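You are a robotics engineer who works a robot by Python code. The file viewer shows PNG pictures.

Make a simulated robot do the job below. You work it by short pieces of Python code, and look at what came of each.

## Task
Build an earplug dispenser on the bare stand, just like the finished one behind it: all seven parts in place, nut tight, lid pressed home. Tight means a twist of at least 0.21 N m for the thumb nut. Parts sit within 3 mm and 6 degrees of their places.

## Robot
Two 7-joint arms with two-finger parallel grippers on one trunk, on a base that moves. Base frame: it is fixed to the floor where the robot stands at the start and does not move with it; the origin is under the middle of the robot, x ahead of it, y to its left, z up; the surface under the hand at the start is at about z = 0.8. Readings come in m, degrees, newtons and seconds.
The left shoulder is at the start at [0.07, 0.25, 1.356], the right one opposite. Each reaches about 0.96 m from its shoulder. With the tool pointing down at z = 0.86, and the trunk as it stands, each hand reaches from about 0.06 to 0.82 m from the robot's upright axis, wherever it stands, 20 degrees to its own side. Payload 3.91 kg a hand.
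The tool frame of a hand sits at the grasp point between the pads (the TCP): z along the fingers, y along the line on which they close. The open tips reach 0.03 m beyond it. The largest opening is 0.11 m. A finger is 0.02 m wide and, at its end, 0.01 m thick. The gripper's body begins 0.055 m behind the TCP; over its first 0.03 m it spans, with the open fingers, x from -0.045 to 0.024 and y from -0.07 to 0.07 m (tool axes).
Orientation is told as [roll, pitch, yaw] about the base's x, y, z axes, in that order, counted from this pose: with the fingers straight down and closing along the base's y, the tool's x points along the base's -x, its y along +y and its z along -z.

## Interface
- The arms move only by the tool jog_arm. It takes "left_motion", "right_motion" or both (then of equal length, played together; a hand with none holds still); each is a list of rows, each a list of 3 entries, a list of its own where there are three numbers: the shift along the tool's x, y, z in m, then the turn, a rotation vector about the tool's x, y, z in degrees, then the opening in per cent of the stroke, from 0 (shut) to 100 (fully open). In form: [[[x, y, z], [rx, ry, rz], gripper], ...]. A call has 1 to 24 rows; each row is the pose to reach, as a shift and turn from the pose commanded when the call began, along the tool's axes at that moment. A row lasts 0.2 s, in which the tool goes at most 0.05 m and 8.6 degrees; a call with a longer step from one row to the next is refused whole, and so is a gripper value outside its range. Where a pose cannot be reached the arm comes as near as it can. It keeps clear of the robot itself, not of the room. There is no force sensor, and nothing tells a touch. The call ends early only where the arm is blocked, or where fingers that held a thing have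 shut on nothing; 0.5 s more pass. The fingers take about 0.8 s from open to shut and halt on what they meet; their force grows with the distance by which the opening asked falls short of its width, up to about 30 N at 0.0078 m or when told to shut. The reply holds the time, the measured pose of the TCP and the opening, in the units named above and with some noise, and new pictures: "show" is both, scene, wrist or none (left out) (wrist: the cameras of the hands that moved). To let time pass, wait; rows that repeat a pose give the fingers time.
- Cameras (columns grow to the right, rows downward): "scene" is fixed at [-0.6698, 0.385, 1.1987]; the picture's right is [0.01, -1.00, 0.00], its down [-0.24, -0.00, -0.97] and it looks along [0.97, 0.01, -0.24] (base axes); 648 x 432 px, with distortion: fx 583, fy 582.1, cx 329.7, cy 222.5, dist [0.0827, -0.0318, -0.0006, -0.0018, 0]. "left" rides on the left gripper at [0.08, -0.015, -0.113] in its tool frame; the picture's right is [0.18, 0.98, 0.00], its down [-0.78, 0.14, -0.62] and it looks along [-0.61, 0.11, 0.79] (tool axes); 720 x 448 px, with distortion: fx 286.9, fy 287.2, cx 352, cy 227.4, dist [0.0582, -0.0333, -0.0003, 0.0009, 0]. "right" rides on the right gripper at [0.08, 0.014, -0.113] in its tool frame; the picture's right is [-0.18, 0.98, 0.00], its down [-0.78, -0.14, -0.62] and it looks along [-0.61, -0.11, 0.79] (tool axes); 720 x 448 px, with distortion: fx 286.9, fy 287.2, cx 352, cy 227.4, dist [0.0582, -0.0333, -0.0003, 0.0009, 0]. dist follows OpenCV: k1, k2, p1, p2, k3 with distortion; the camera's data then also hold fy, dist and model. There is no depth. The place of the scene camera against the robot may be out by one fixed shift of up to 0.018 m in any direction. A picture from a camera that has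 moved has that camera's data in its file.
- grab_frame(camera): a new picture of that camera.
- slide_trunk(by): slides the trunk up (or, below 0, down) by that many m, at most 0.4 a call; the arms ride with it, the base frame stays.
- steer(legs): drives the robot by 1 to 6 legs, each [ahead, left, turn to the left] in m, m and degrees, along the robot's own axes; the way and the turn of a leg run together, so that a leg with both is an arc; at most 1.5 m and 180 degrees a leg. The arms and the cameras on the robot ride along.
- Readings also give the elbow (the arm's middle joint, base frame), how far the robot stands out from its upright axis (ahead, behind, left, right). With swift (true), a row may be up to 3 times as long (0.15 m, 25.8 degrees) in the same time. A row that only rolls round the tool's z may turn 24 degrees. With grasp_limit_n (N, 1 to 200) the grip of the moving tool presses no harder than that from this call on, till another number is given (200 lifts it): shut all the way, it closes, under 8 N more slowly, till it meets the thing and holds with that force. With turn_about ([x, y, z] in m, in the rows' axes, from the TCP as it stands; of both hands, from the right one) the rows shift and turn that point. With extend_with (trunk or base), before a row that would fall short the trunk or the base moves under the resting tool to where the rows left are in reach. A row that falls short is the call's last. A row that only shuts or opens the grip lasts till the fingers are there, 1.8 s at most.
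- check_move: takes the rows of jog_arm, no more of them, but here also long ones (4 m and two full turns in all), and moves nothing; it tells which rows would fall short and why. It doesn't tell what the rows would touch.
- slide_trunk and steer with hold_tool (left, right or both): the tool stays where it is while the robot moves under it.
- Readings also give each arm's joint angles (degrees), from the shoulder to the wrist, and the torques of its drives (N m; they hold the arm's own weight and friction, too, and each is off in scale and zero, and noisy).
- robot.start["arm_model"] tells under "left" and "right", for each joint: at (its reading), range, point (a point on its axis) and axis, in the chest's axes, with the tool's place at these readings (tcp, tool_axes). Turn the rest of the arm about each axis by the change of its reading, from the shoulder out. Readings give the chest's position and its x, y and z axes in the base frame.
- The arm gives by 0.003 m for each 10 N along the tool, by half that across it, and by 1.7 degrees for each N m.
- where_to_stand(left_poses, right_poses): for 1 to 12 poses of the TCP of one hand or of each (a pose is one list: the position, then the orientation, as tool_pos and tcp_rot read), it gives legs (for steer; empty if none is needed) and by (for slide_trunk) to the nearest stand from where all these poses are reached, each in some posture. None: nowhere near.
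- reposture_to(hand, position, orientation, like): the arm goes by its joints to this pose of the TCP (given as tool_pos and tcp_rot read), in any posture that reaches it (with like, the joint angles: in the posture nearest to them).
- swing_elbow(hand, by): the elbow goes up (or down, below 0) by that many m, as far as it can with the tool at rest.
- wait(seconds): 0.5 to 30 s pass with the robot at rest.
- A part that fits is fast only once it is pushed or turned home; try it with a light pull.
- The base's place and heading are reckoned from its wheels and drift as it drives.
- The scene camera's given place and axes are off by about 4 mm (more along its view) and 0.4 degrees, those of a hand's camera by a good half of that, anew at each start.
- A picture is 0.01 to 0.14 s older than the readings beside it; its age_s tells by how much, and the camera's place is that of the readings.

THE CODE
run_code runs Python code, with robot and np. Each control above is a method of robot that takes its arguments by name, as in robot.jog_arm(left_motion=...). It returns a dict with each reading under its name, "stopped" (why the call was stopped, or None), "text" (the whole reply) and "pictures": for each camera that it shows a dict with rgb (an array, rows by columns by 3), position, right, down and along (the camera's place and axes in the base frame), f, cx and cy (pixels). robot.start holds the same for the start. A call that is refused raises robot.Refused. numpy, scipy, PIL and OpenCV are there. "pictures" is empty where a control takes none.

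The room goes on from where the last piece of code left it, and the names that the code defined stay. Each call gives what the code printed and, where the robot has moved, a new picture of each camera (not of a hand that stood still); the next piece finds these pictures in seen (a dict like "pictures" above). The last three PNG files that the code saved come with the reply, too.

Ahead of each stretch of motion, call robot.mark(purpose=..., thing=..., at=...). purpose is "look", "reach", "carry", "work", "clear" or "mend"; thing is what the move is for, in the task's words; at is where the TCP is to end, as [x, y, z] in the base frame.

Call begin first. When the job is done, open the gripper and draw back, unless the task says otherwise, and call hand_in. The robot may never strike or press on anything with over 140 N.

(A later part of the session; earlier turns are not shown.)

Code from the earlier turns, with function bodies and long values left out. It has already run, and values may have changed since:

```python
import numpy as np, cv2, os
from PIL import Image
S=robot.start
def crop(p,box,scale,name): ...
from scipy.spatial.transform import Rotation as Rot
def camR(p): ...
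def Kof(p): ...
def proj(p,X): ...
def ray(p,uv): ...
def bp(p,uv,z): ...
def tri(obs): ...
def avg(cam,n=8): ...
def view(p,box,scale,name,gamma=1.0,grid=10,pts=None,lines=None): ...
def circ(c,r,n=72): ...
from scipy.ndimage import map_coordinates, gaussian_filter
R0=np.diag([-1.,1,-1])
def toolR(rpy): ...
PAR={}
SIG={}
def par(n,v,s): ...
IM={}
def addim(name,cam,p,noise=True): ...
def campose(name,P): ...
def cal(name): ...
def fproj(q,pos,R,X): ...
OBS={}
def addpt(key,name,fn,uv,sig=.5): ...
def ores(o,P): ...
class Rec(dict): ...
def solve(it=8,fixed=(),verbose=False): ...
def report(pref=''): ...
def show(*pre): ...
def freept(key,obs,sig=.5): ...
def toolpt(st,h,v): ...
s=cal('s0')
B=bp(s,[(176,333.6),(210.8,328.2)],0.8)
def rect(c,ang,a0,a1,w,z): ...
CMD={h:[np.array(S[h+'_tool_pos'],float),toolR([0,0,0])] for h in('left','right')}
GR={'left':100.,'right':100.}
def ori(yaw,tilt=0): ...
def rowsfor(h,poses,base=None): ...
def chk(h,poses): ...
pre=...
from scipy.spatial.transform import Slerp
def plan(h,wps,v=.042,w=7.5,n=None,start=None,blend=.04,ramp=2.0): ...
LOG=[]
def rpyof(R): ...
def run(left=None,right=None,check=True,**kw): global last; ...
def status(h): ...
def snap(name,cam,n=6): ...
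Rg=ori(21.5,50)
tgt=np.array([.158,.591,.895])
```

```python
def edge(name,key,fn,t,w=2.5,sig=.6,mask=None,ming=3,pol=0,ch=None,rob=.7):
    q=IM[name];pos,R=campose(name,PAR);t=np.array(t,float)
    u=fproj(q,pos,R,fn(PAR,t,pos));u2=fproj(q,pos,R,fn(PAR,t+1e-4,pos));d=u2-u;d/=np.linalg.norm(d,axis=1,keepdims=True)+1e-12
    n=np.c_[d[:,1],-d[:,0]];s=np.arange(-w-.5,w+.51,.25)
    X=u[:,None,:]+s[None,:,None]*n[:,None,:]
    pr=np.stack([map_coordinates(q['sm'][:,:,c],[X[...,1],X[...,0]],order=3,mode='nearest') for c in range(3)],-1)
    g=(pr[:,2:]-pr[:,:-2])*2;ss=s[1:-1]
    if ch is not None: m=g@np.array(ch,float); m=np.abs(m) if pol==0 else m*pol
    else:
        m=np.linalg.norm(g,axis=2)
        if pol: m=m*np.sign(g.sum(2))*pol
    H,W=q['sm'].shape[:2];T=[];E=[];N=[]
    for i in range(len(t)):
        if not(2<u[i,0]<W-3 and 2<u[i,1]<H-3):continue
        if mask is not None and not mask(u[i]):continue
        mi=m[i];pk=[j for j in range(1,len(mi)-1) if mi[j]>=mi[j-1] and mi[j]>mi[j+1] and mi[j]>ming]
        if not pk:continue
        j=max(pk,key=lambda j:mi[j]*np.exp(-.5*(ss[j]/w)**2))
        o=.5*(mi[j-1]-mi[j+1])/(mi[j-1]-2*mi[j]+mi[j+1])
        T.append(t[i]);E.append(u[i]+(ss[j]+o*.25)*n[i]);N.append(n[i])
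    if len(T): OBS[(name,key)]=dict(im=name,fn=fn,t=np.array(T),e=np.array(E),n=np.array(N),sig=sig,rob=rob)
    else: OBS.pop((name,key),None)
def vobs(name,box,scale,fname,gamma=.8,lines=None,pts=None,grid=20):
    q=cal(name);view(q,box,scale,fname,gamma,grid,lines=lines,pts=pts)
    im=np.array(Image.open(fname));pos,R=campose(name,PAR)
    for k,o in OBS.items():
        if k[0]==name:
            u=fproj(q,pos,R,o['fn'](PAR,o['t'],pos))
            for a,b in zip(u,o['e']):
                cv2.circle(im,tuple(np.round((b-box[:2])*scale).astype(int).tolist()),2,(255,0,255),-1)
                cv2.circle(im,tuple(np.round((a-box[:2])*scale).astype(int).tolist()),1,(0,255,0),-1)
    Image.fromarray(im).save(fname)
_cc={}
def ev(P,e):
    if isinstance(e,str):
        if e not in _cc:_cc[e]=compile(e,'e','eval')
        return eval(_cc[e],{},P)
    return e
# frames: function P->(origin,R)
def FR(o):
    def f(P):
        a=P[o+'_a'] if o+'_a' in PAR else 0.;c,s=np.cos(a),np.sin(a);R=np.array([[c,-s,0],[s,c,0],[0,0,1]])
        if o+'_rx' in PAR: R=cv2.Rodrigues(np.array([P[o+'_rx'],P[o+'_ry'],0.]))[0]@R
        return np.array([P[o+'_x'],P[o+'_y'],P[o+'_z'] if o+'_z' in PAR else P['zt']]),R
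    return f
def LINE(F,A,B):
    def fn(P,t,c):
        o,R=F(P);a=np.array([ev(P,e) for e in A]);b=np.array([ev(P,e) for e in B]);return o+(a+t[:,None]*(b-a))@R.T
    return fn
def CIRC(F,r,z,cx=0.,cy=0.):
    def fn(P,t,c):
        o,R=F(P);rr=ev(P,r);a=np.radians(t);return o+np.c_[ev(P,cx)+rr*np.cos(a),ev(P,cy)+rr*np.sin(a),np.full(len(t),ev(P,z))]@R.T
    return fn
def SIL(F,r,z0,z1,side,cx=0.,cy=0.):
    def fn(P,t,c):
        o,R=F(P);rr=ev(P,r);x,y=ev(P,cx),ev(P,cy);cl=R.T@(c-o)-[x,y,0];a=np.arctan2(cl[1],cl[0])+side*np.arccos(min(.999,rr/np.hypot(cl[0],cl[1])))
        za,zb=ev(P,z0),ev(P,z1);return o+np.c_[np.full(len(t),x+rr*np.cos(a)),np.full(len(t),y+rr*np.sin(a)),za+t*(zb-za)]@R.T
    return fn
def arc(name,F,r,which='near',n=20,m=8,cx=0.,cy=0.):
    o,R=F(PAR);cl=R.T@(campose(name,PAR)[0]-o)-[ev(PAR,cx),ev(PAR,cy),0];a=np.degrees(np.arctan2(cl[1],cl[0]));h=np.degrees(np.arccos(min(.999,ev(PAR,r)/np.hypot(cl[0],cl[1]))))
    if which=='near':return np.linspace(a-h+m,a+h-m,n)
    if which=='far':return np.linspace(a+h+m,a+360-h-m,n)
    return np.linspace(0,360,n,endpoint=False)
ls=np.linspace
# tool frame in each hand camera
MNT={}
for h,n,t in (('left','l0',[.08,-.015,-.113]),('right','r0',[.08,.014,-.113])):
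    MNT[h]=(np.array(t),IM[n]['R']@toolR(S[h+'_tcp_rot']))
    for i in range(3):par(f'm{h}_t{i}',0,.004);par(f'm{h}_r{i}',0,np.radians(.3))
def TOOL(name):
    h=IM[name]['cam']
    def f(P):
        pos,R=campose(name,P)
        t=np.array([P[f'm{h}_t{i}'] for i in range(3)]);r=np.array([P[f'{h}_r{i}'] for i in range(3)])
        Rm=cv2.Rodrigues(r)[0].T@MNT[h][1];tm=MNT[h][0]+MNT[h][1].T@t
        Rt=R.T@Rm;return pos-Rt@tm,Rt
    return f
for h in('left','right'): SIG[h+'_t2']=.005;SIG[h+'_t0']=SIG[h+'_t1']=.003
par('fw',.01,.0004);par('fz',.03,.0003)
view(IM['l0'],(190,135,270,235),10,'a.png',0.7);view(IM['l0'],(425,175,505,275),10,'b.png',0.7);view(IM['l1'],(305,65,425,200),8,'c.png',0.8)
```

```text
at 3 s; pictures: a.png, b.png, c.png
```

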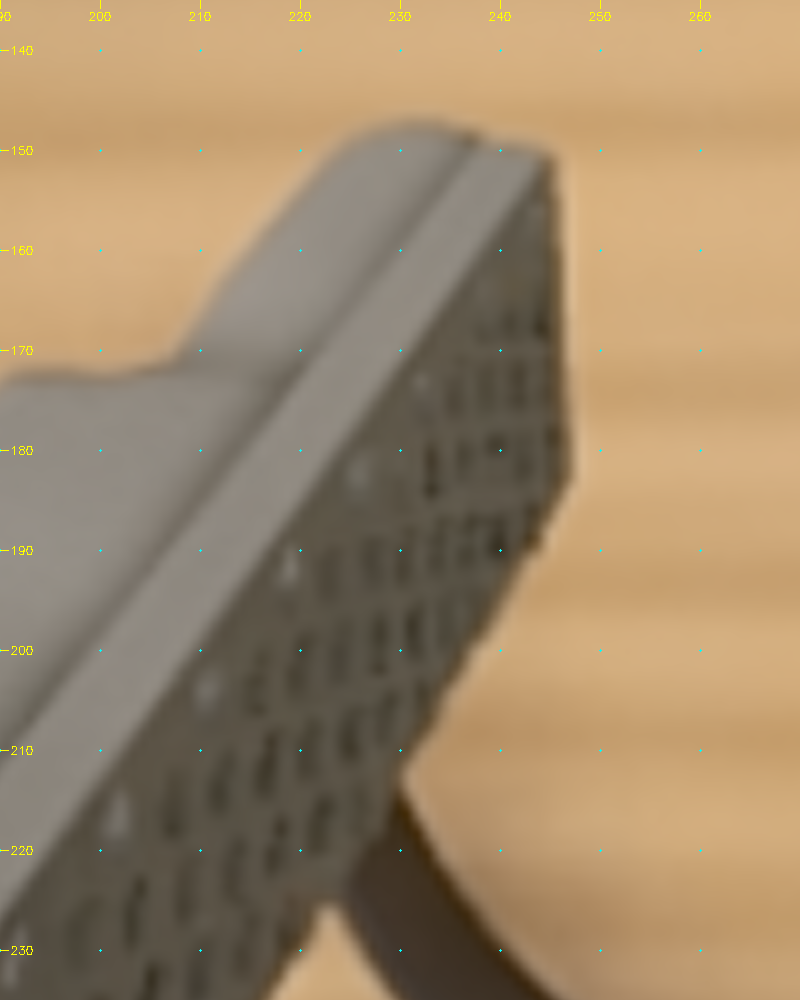

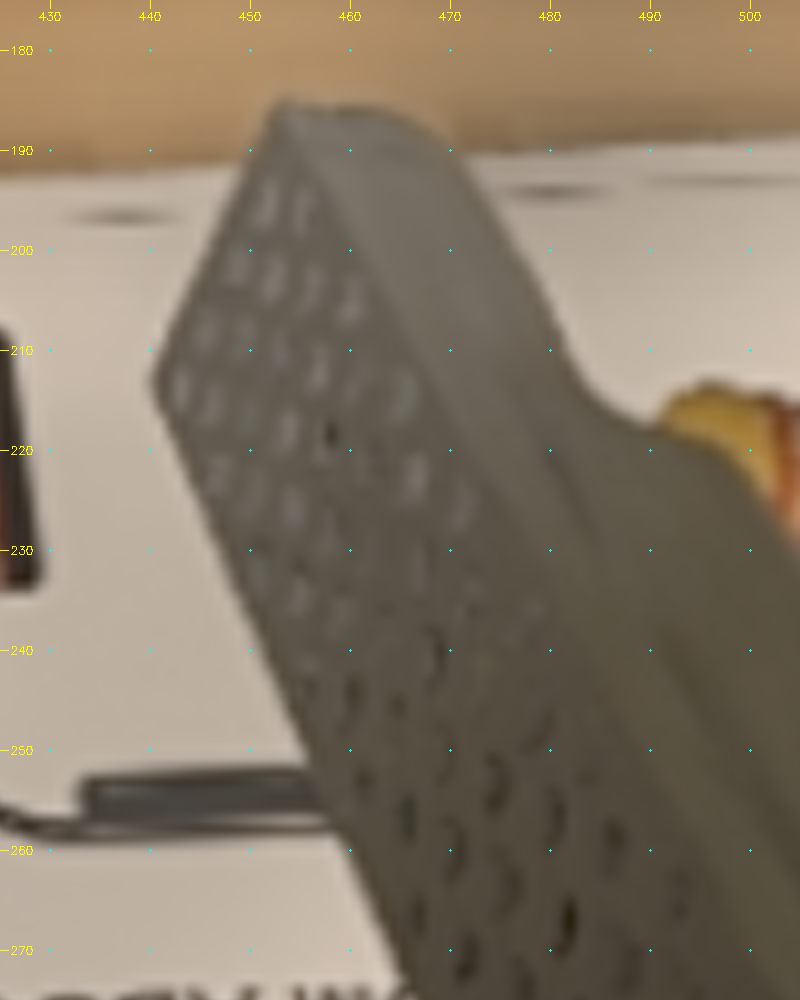

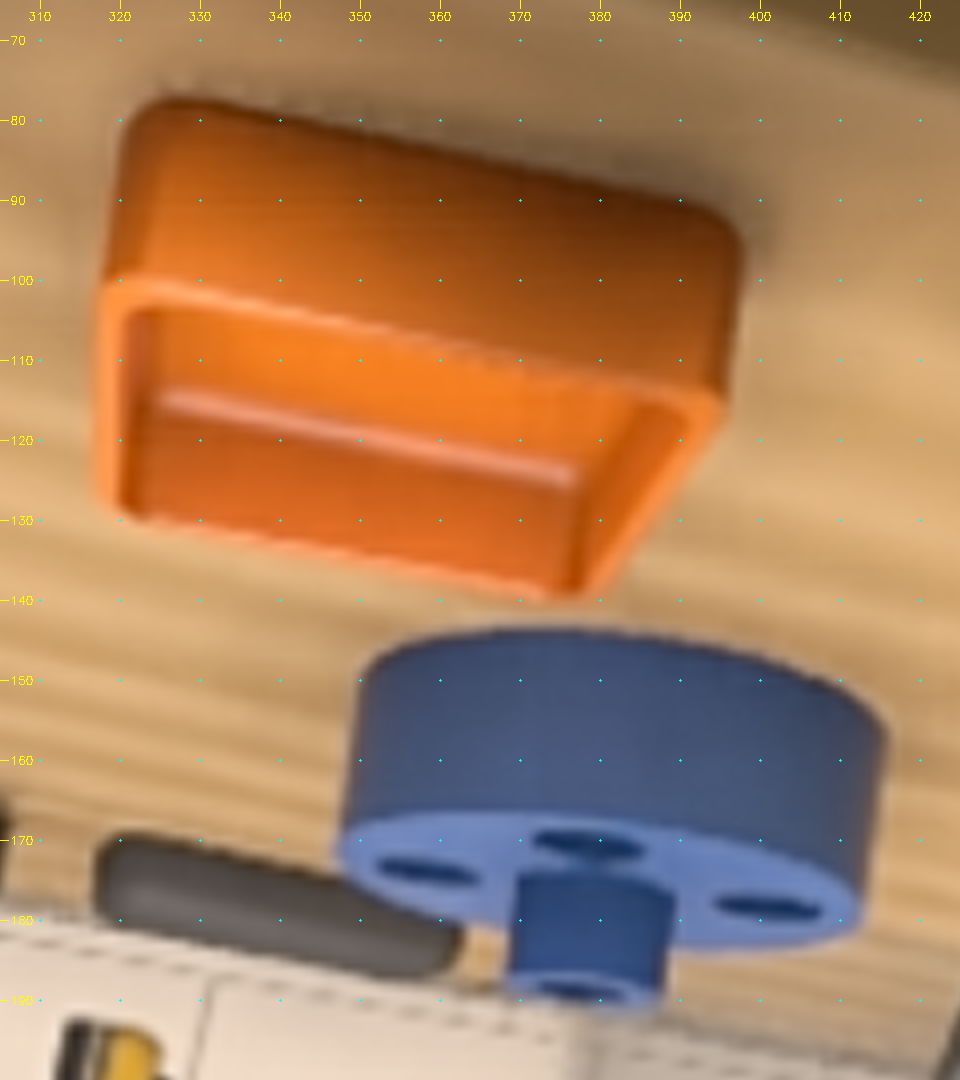

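```python
IM['l0']['st']=S;IM['r0']['st']=S;IM['s0']['st']=S
def tp(F,v):
    def f(P):
        o,R=F(P);return o+R@np.array([ev(P,e) for e in v])
    return f
par('fo',0,.0004)
def fingers(name,w=2.5,front=True):
    g=IM[name]['st'][IM[name]['cam']+'_finger_gap']/2;F=TOOL(name)
    for sg in(-1,1):
        y=f'{sg}*({g}+fo)'
        edge(name,f'ftip{sg}',LINE(F,['-fw',y,'fz'],['fw',y,'fz']),ls(.15,.85,8),w)
        edge(name,f'fback{sg}',LINE(F,['-fw',y,'fz'],['-fw',y,-.012]),ls(.1,.95,12),w)
        if front: edge(name,f'ffront{sg}',LINE(F,['fw',y,'fz'],['fw',y,-.03]),ls(.1,.95,12),w)
for k,(v,uv) in enumerate([(['fw',-.0551,'fz'],(245.5,150.3)),(['-fw',-.0551,'fz'],(247.2,183.3)),(['fw',.0551,'fz'],(452.8,184.8)),(['-fw',.0551,'fz'],(440,213.5))]):
    addpt(f'fc{k}','l0',tp(TOOL('l0'),v),uv,.6)
for k,(v,uv) in enumerate([(['fw',-.0551,'fz'],(251.5,185.7)),(['-fw',-.0551,'fz'],(264.3,213.5)),(['fw',.0551,'fz'],(454,152.5)),(['-fw',.0551,'fz'],(452.7,185.7))]):
    addpt(f'fc{k}','r0',tp(TOOL('r0'),v),uv,.8)
solve()
for it in range(2):
    for n in('l0','l1','r0'):fingers(n)
    solve()
show('m','fw','fz','fo','left','right')
par('zt',.8,.004)
for k,v,s_ in [('T_x',.238,.01),('T_y',.6225,.01),('T_a',.375,.1),('Ta',.027,.005),('Tb',.028,.005),('Th',.016,.004),
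  ('W_x',.3283,.01),('W_y',.7125,.01),('Wr',.04,.004),('Wh',.025,.005),('Whr',.012,.003),('Whh',.042,.005),('Wbr',.0068,.002)]:par(k,v,s_)
FT=FR('T');FW=FR('W')
def curves(F,lst): return [CIRC(F,*a)(PAR,ls(0,360,73),None) for a in lst]
def box(F,a0,a1,b,z):
    o,R=F(PAR);a0,a1,b,z=[ev(PAR,e) for e in(a0,a1,b,z)];return o+np.array([[a0,-b,z],[a1,-b,z],[a1,b,z],[a0,b,z],[a0,-b,z]])@R.T
L=[box(FT,'-Ta','Ta','Tb',0),box(FT,'-Ta','Ta','Tb','Th')]+curves(FW,[('Wr',0),('Wr','Wh'),('Whr','Whh'),('Wbr','Whh')])
view(cal('l1'),(305,65,425,200),8,'a.png',0.8,lines=L)
view(cal('l0'),(480,0,600,70),8,'b.png',0.8,lines=L)
vobs('l0',(160,130,540,300),3.5,'c.png')
```

```text
left_t0=2.40(1.36); left_r0=0.42(2.48); left_t1=0.19(1.99); left_r1=1.14(1.90); left_t2=2.23(2.00); left_r2=1.92(1.22); right_t0=1.96(1.36); right_r0=0.35(2.86); right_t1=-0.09(2.33); right_r1=-0.43(2.58); right_t2=-1.09(2.77); right_r2=-0.11(1.57); mleft_t0=1.42(0.30); mleft_r0=0.00(5.24); mleft_t1=-0.09(0.41); mleft_r1=0.00(5.24); mleft_t2=5.05(0.41); mleft_r2=0.00(5.24); mright_t0=0.56(0.44); mright_r0=0.00(5.24); mright_t1=-0.52(0.47); mright_r1=0.00(5.24); mright_t2=1.23(0.41); mright_r2=0.00(5.24); fw=9.62(0.05); fz=29.97(0.30); fo=0.17(0.11)
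at 3 s; pictures: a.png, b.png, c.png
```

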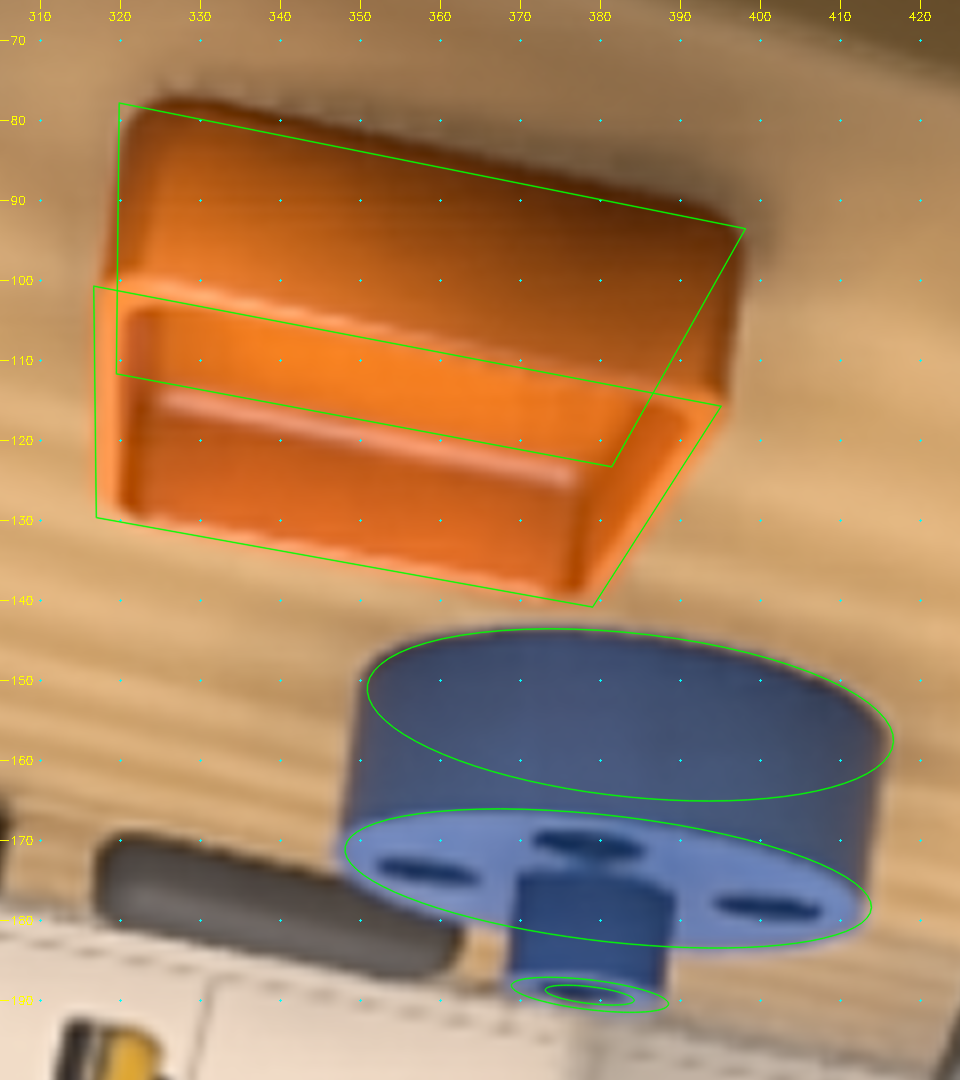

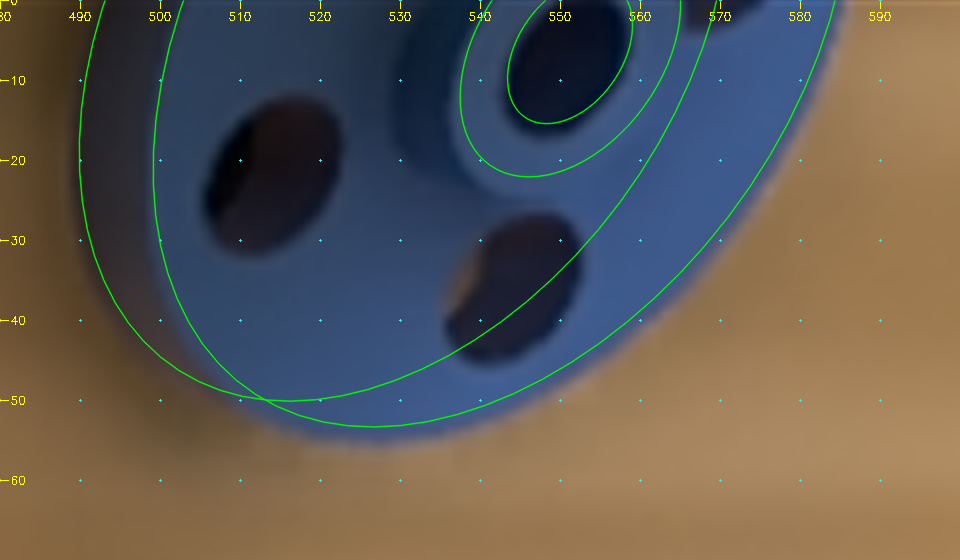

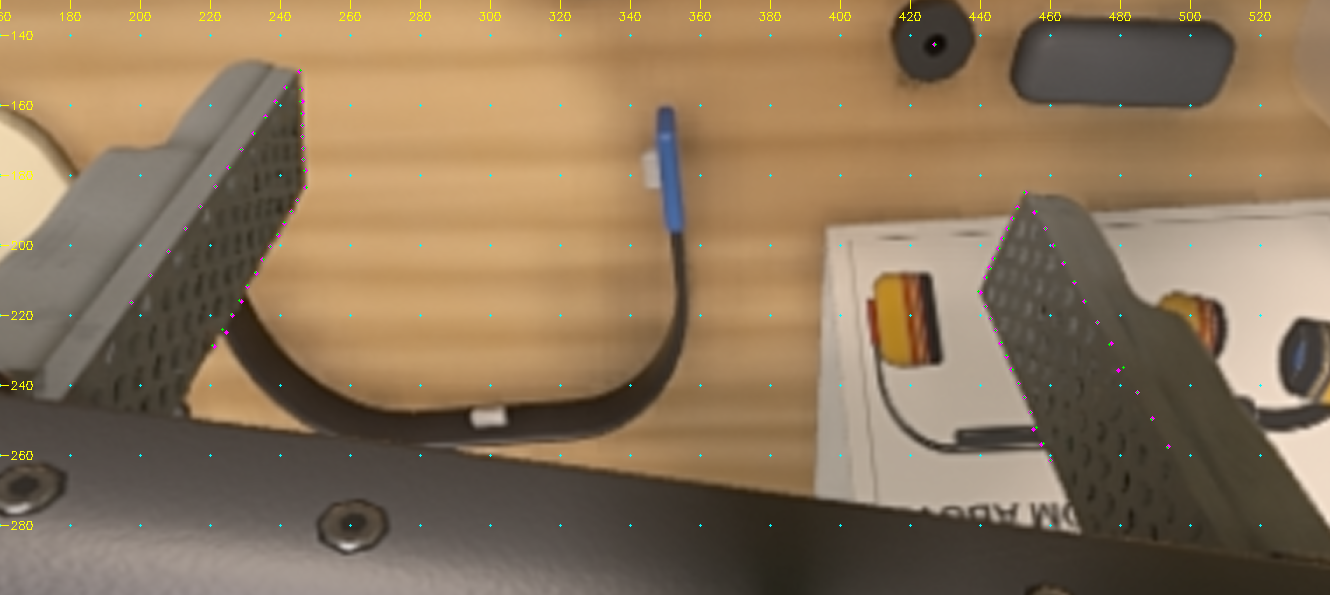

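```python
for k in list(OBS):
    if k[1] in('p_wheel','p_lid'):del OBS[k]
def tray_edges(n,F,w=2):
    edge(n,'Tfb',LINE(F,['-Ta','-Tb',0],['-Ta','Tb',0]),ls(.15,.85,10),w,sig=1.)
    edge(n,'Tft',LINE(F,['-Ta','-Tb','Th'],['-Ta','Tb','Th']),ls(.15,.85,10),w)
    edge(n,'Tbt',LINE(F,['Ta-Tw','-Tb','Th'],['Ta-Tw','Tb','Th']),ls(.15,.85,10),w)
    for sg in('-',''):
        edge(n,'Ts'+sg,LINE(F,['-Ta',sg+'Tb','Th'],['Ta',sg+'Tb','Th']),ls(.15,.85,8),w,ch=[0,0,1])
        if IM[n]['cam']!='scene':edge(n,'Tsi'+sg,LINE(F,['-Ta',sg+'(Tb-Tw)','Th'],['Ta',sg+'(Tb-Tw)','Th']),ls(.15,.85,8),1.2,ch=[1,0,0])
par('Tw',.0025,.001)
def cyl(n,key,F,r,z0,z1,top='all',bot=True,sil=True,w=2,N=24,mask=None,**kw):
    if top is not None: edge(n,key+'t',CIRC(F,r,z1),arc(n,F,r,top,N) if isinstance(top,str) else top,w,mask=mask,**kw)
    if bot: edge(n,key+'b',CIRC(F,r,z0),arc(n,F,r,'near',N//2),w,mask=mask,**kw)
    if sil:
        for sd in(-1,1):edge(n,key+f's{sd}',SIL(F,r,z0,z1,sd),ls(.2,.8,4),w,mask=mask,**kw)
for k,v,s_ in [('P_x',.549,.01),('P_y',.211,.01),('Pr',.0105,.002),('Pf',.0138,.002),('Pb',.0075,.002),('Ph',.038,.004),('L_x',.408,.01),('L_y',.2888,.01),('Lr',.051,.003),('Lh',.011,.004),('Lk',.0125,.002),('Lkh',.031,.004)]:par(k,v,s_)
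FP=FR('P');FL=FR('L')
for it in range(3):
    for n in('l1','s0'):tray_edges(n,FT)
    for n in('l0','l1','s0'):
        cyl(n,'W',FW,'Wr',0,'Wh',w=3 if n=='l0' else 1.5,N=36);cyl(n,'Wh',FW,'Whr','Wh','Whh',bot=False,sil=n!='l0',w=2.5 if n=='l0' else 1.2,N=16)
    cyl('l0','Wb',FW,'Wbr',0,'Whh',bot=False,sil=False,N=16)
    for n in('l0','r0'):
        cyl(n,'Pf',FP,'Pf',0,'Ph',bot=False,sil=False,w=1.5);cyl(n,'Pb',FP,'Pb',0,'Ph',bot=False,sil=False,w=1.5)
    for n in('l0','s0'):cyl(n,'P',FP,'Pr',0,.03,top=None,w=1.5)
    for n in('l0','s0'):
        cyl(n,'L',FL,'Lr',0,'Lh',top='far',bot=False,sil=False,w=3 if n=='l0' else 1.5);cyl(n,'Lk',FL,'Lk',0,'Lkh',top='near' if n=='l0' else 'all',bot=False,sil=False,w=2 if n=='l0' else 1,N=12)
    cyl('l0','Ln',FL,'Lr',0,'Lh',top='near',bot=False,sil=False,w=2,ch=[0,0,1])
    solve()
show('left','right','scene','m');show('T','zt');show('W');show('P');show('L')
def tcpcheck(n):
    o,R=TOOL(n)(PAR);h=IM[n]['cam'];print(n,'TCP by vision',o,'minus reading mm',(o-IM[n]['st'][h+'_tool_pos'])*1000,'rpy',rpyof(R));return o,R
for n in('l0','l1','r0'):tcpcheck(n)
vobs('l1',(305,65,425,200),8,'a.png');vobs('s0',(120,240,430,340),4.5,'b.png');vobs('l0',(40,0,200,170),6,'c.png')
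```

```text
left_t0=2.98(1.07); left_r0=1.27(1.82); left_t1=0.77(0.89); left_r1=0.75(1.63); left_t2=3.88(0.75); left_r2=1.75(1.13); right_t0=2.52(1.20); right_r0=0.16(2.76); right_t1=0.29(1.48); right_r1=0.25(2.53); right_t2=-0.98(1.56); right_r2=-0.18(1.56); scene_t0=7.26(3.15); scene_r0=5.20(2.41); scene_t1=0.89(2.80); scene_r1=-0.31(2.63); scene_t2=-5.29(2.18); scene_r2=2.75(1.23); mleft_t0=1.49(0.26); mleft_r0=0.00(5.24); mleft_t1=0.04(0.33); mleft_r1=0.00(5.24); mleft_t2=5.06(0.41); mleft_r2=0.00(5.24); mright_t0=0.45(0.43); mright_r0=0.00(5.24); mright_t1=-0.54(0.46); mright_r1=0.00(5.24); mright_t2=1.23(0.41); mright_r2=0.00(5.24)
zt=799.91(0.61); T_x=235.71(1.00); T_y=622.37(0.93); T_a=371.19(7.26); Ta=26.23(0.33); Tb=27.98(0.17); Th=17.65(0.24); Tw=2.59(0.18)
W_x=330.75(0.81); W_y=713.03(1.00); Wr=40.52(0.13); Wh=25.79(0.21); Whr=12.43(0.15); Whh=41.33(0.26); Wbr=6.85(0.17)
P_x=549.57(0.84); P_y=212.18(0.75); Pr=10.33(0.20); Pf=14.00(0.11); Pb=7.94(0.10); Ph=37.76(0.43)
L_x=409.04(0.78); L_y=289.80(0.73); Lr=50.64(0.23); Lh=10.39(0.45); Lk=12.35(0.32); Lkh=30.30(0.53)
l0 TCP by vision [0.4334 0.5422 1.0754] minus reading mm [ 0.0115 -0.1954  3.5743] rpy [-0.008  -0.0009 -0.0908]
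l1 TCP by vision [0.1532 0.5889 0.8974] minus reading mm [-2.3021 -1.3824  1.4978] rpy [  0.1787 -49.8941  21.4571]
r0 TCP by vision [0.5545 0.0512 1.1382] minus reading mm [-0.0239  1.8889  2.2803] rpy [-0.0963 -0.0008 -0.0005]
at 3 s; pictures: a.png, b.png, c.png
```

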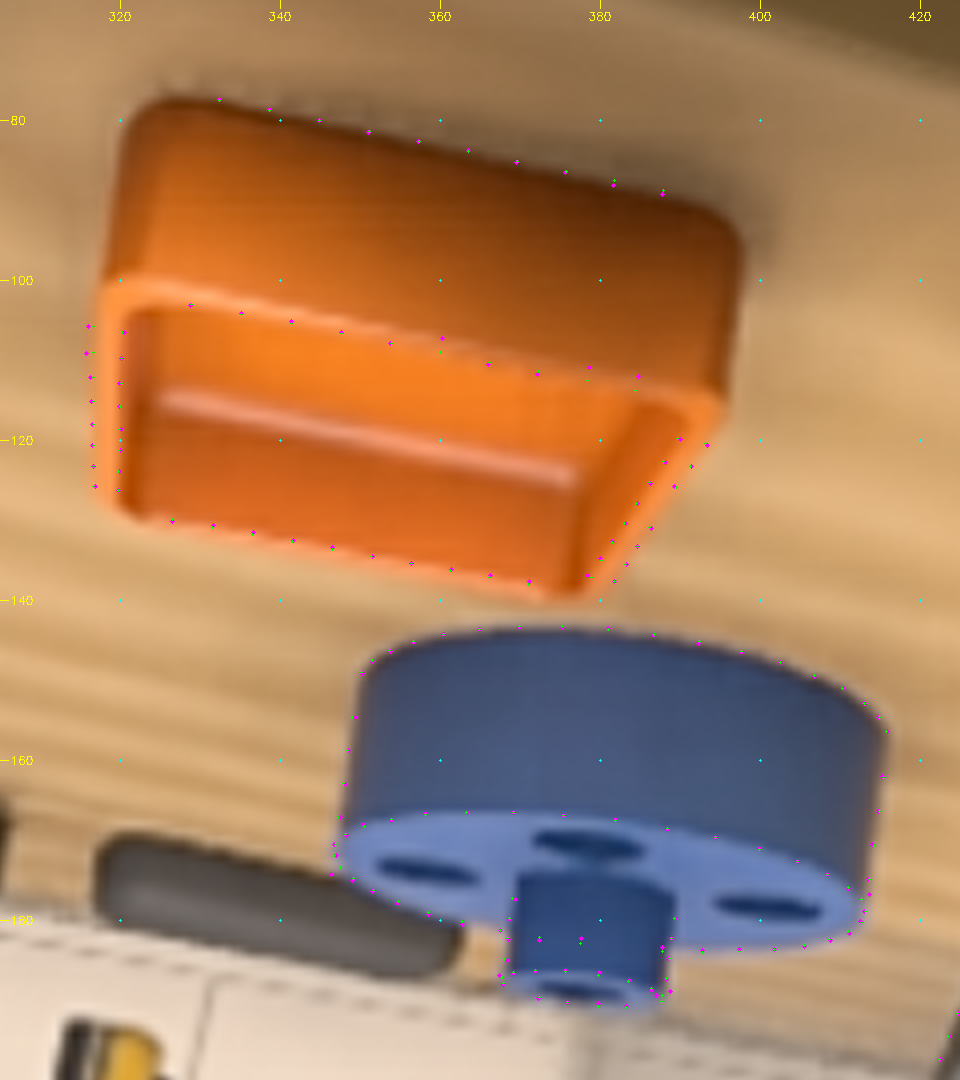

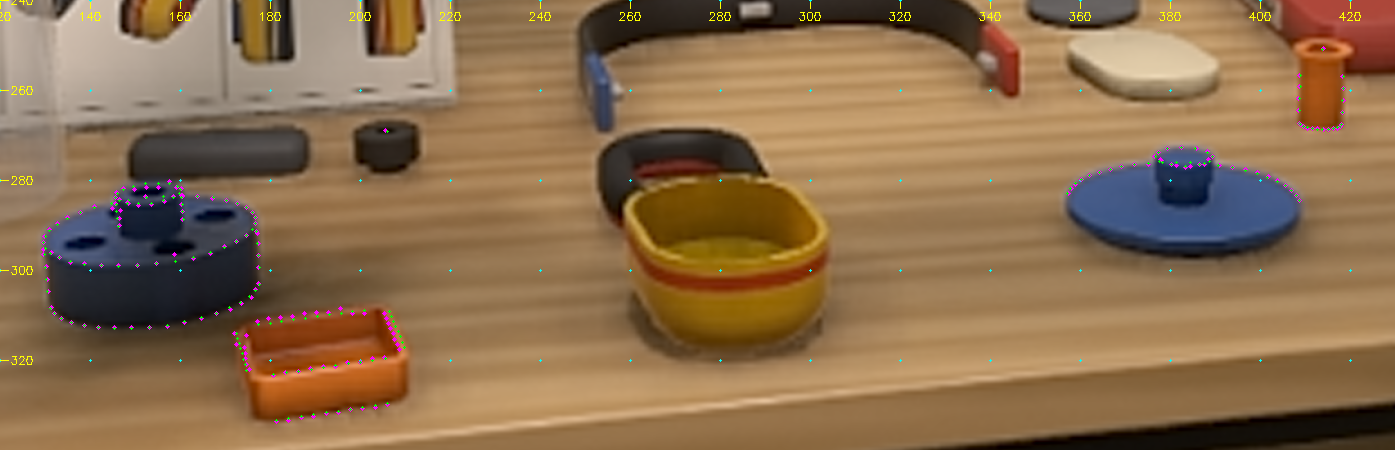

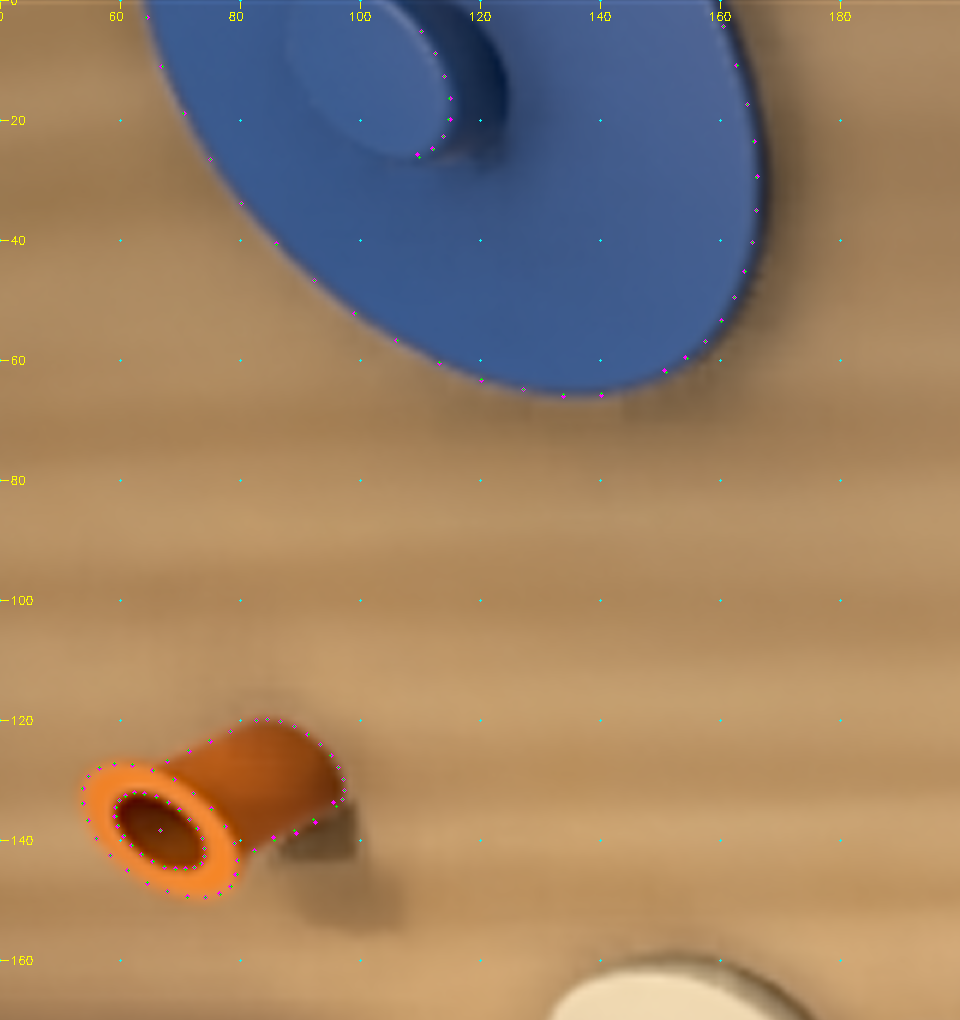

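```python
def tray_edges(n,F,w=2):
    edge(n,'Tfb',LINE(F,['-Ta','-Tb',0],['-Ta','Tb',0]),ls(.15,.85,10),w,sig=1.)
    edge(n,'Tft',LINE(F,['-Ta','-Tb','Th'],['-Ta','Tb','Th']),ls(.15,.85,10),w+1,pol=-1 if IM[n]['cam']!='scene' else 0)
    edge(n,'Tbt',LINE(F,['Ta-Tw','-Tb','Th'],['Ta-Tw','Tb','Th']),ls(.15,.85,10),w)
    for sg in('-',''):
        edge(n,'Ts'+sg,LINE(F,['-Ta',sg+'Tb','Th'],['Ta',sg+'Tb','Th']),ls(.15,.85,8),w,ch=[0,0,1])
        if IM[n]['cam']!='scene':edge(n,'Tsi'+sg,LINE(F,['-Ta',sg+'(Tb-Tw)','Th'],['Ta',sg+'(Tb-Tw)','Th']),ls(.15,.85,8),1.2,ch=[1,0,0])
for it in range(3):
    for n in('l1','s0'):tray_edges(n,FT)
    solve()
show('T','zt');o,R=tcpcheck('l1')
r=cal('r0');s=cal('s0')
X=bp(r,[(268.7,203),(302.7,200),(272.5,218),(306.7,217)],.828);print(X,np.linalg.norm(X[0]-X[1]),np.linalg.norm(X[2]-X[3]))
X=bp(r,[(322.3,182.5),(329,245),(252,184)],.812);print(X)
vobs('l1',(305,65,425,200),8,'a.png')
```

```text
zt=799.84(0.61); T_x=237.45(0.99); T_y=623.70(0.94); T_a=364.80(6.77); Ta=27.89(0.31); Tb=28.40(0.17); Th=16.43(0.24); Tw=2.64(0.18)
l1 TCP by vision [0.1533 0.5894 0.8976] minus reading mm [-2.1525 -0.9078  1.6711] rpy [  0.1726 -49.8868  21.4588]
[[ 0.7208 -0.1258  0.828 ]
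 [ 0.7252 -0.066   0.828 ]
 [ 0.7528 -0.1306  0.828 ]
 [ 0.7615 -0.0691  0.828 ]] 0.06005143000870795 0.06208148115885584
[[ 0.7063 -0.0277  0.812 ]
 [ 0.8483 -0.0488  0.812 ]
 [ 0.6882 -0.1474  0.812 ]]
at 3 s; pictures: a.png
```

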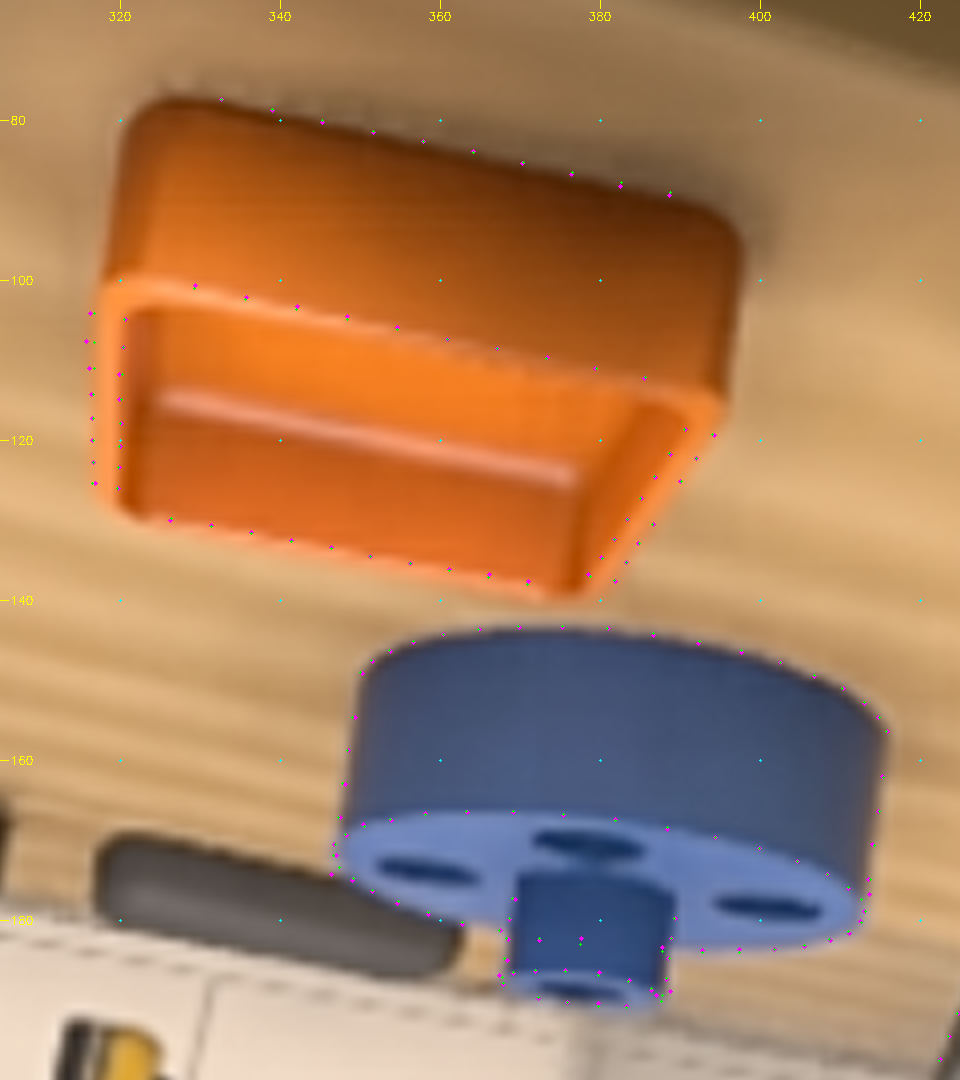

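```python
OFF={}
def setoff(n):
    h=IM[n]['cam'];o,R=TOOL(n)(PAR);c=IM[n].get('cmd',CMD[h]);OFF[h]=(c[0]-o,c[1]@R.T)
    print('offset cmd-vision mm',OFF[h][0]*1000,'deg',Rot.from_matrix(OFF[h][1]).as_rotvec(degrees=True))
def V(h,p,R,g): return (np.array(p)+OFF[h][0],OFF[h][1]@R,g)
setoff('l1')
yaw=np.degrees(PAR['T_a']);Rg=ori(yaw,50)
tip=tp(FT,[-.006,0,.0138])(PAR);g=tip-.03*Rg[:,2];print(g)
path=plan('left',[V('left',g,Rg,75)],v=.025)
path+=[(path[-1][0],path[-1][1],0)]
run(left=path,grasp_limit_n=20)
snap('l2','left');snap('s2','scene')
L=[box(FT,'-Ta','Ta','Tb',0),box(FT,'-Ta','Ta','Tb','Th')]+curves(FW,[('Wr',0),('Wr','Wh'),('Whr','Whh')])
view(cal('l2'),(240,100,480,280),5,'a.png',0.8,20,lines=L)
```

```text
offset cmd-vision mm [ 4.6525  1.6078 -2.5711] deg [-0.0619 -0.146  -0.0909]
[0.2104 0.6134 0.8329]
rows 7 t 6.2 stopped None
left pos [0.2122, 0.6117, 0.8323] err mm [-2.8 -3.3  2. ] rot [0.0, -50.1, 21.0] cmd [ -0.17 -50.11  20.94] gap 0.0547 
   q [-42.5, 7.4, 44.4, 104.3, 63.7, -32.3, -39.3] tq [-8.47, 7.33, 5.21, 8.55, 0.29, 0.42, -0.11]
l2 mount by reading [  79.4038  -15.0673 -114.1412] by cmd [  80.3108  -17.5983 -118.2722]
at 6 s; pictures: scene, left, a.png
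```

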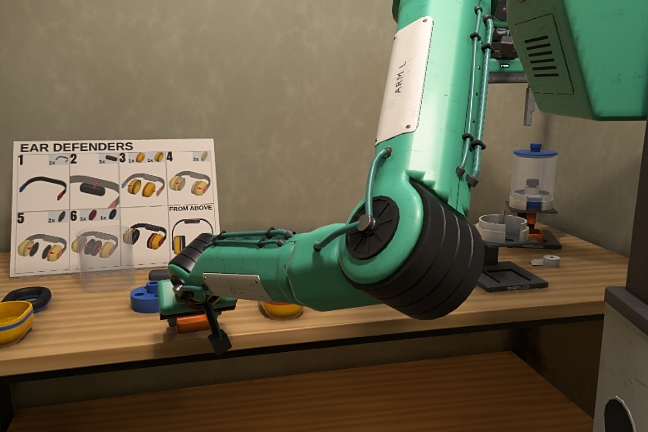

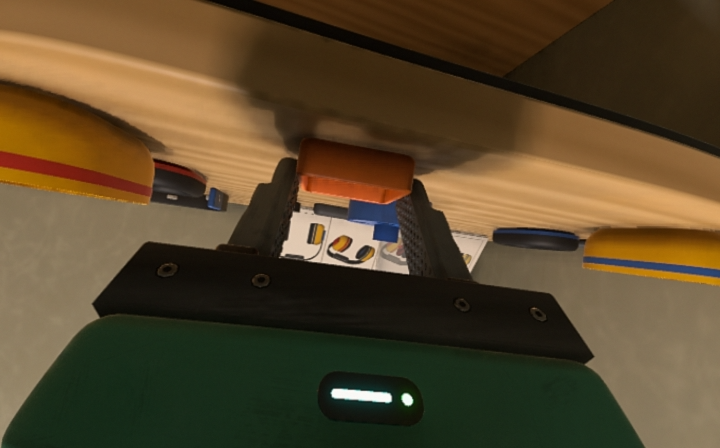

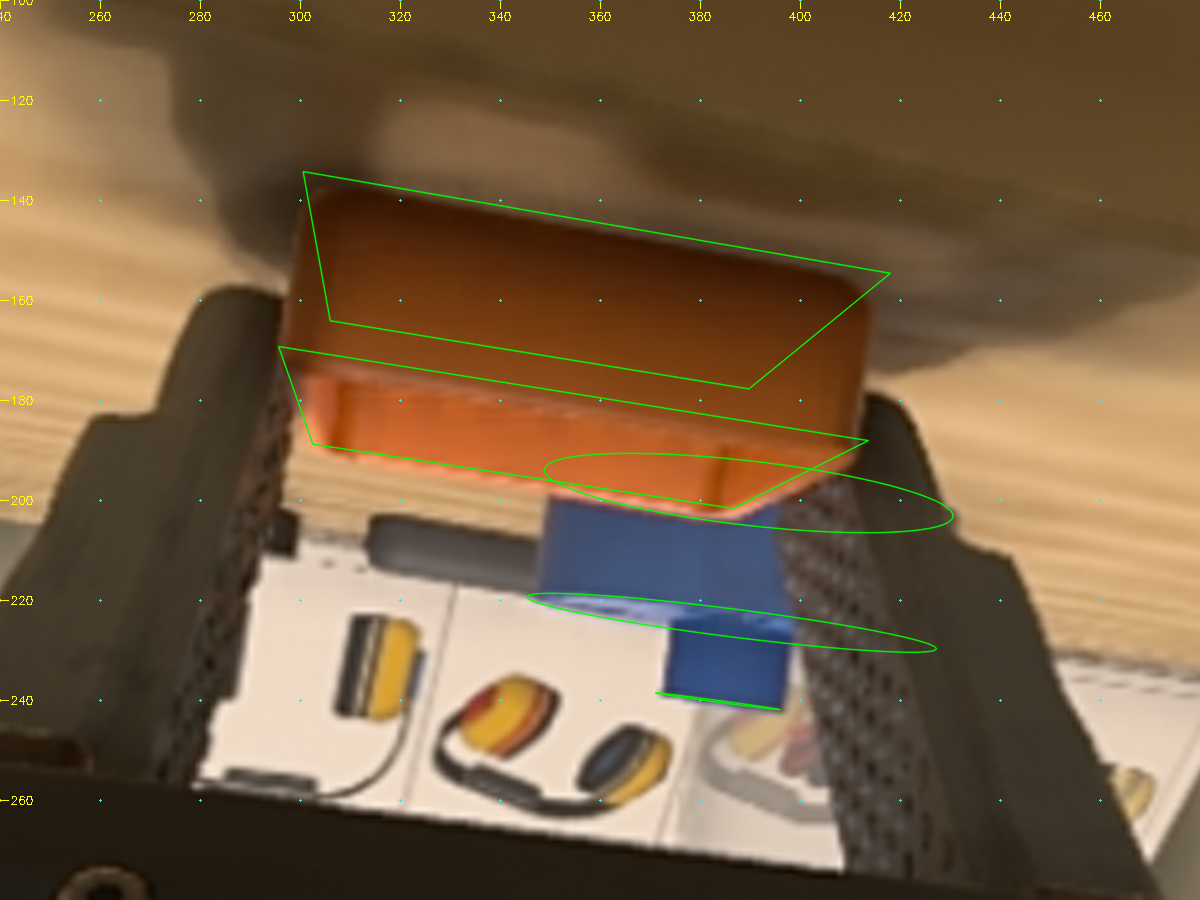

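```python
for k,v,s_ in [('S_x',.4777,.01),('S_y',.0465,.01),('S_a',np.radians(14.7),.05)]:par(k,v,s_)
FS=FR('S')
Rp=ori(14.7,50)
pre=tp(FS,[-.139,0,.113])(PAR);print(pre)
c=CMD['left']
robot.mark(purpose='carry',thing='orange catch tray',at=tp(FS,[-.051,0,.044])(PAR).tolist())
path=plan('left',[(c[0]+[0.005,-0.005,.09],c[1],0),V('left',[.385,.32,.945],ori(18,50),0),V('left',pre,Rp,0)],blend=.05)
run(left=path)
snap('l3','left');snap('s3','scene')
view(cal('l3'),(230,20,480,280),5,'a.png',0.7,20)
view(cal('s3'),(400,150,648,330),5,'b.png',0.7,20)
```

```text
[0.3432 0.0112 0.9128]
rows 20 t 10.7 stopped None
left pos [0.3452, 0.0107, 0.9117] err mm [-2.7 -2.1  1.4] rot [-0.2, -50.1, 14.7] cmd [ -0.15 -50.13  14.72] gap 0.0547 
   q [-26.9, -6.6, -43.5, 115.8, -62.4, -66.6, 55.0] tq [-2.58, -6.29, -3.99, 9.74, -0.38, 0.52, -0.2]
l3 mount by reading [  79.1145  -16.8361 -115.1402] by cmd [  79.9896  -18.0647 -118.5344]
at 11 s; pictures: scene, left, a.png, b.png
```

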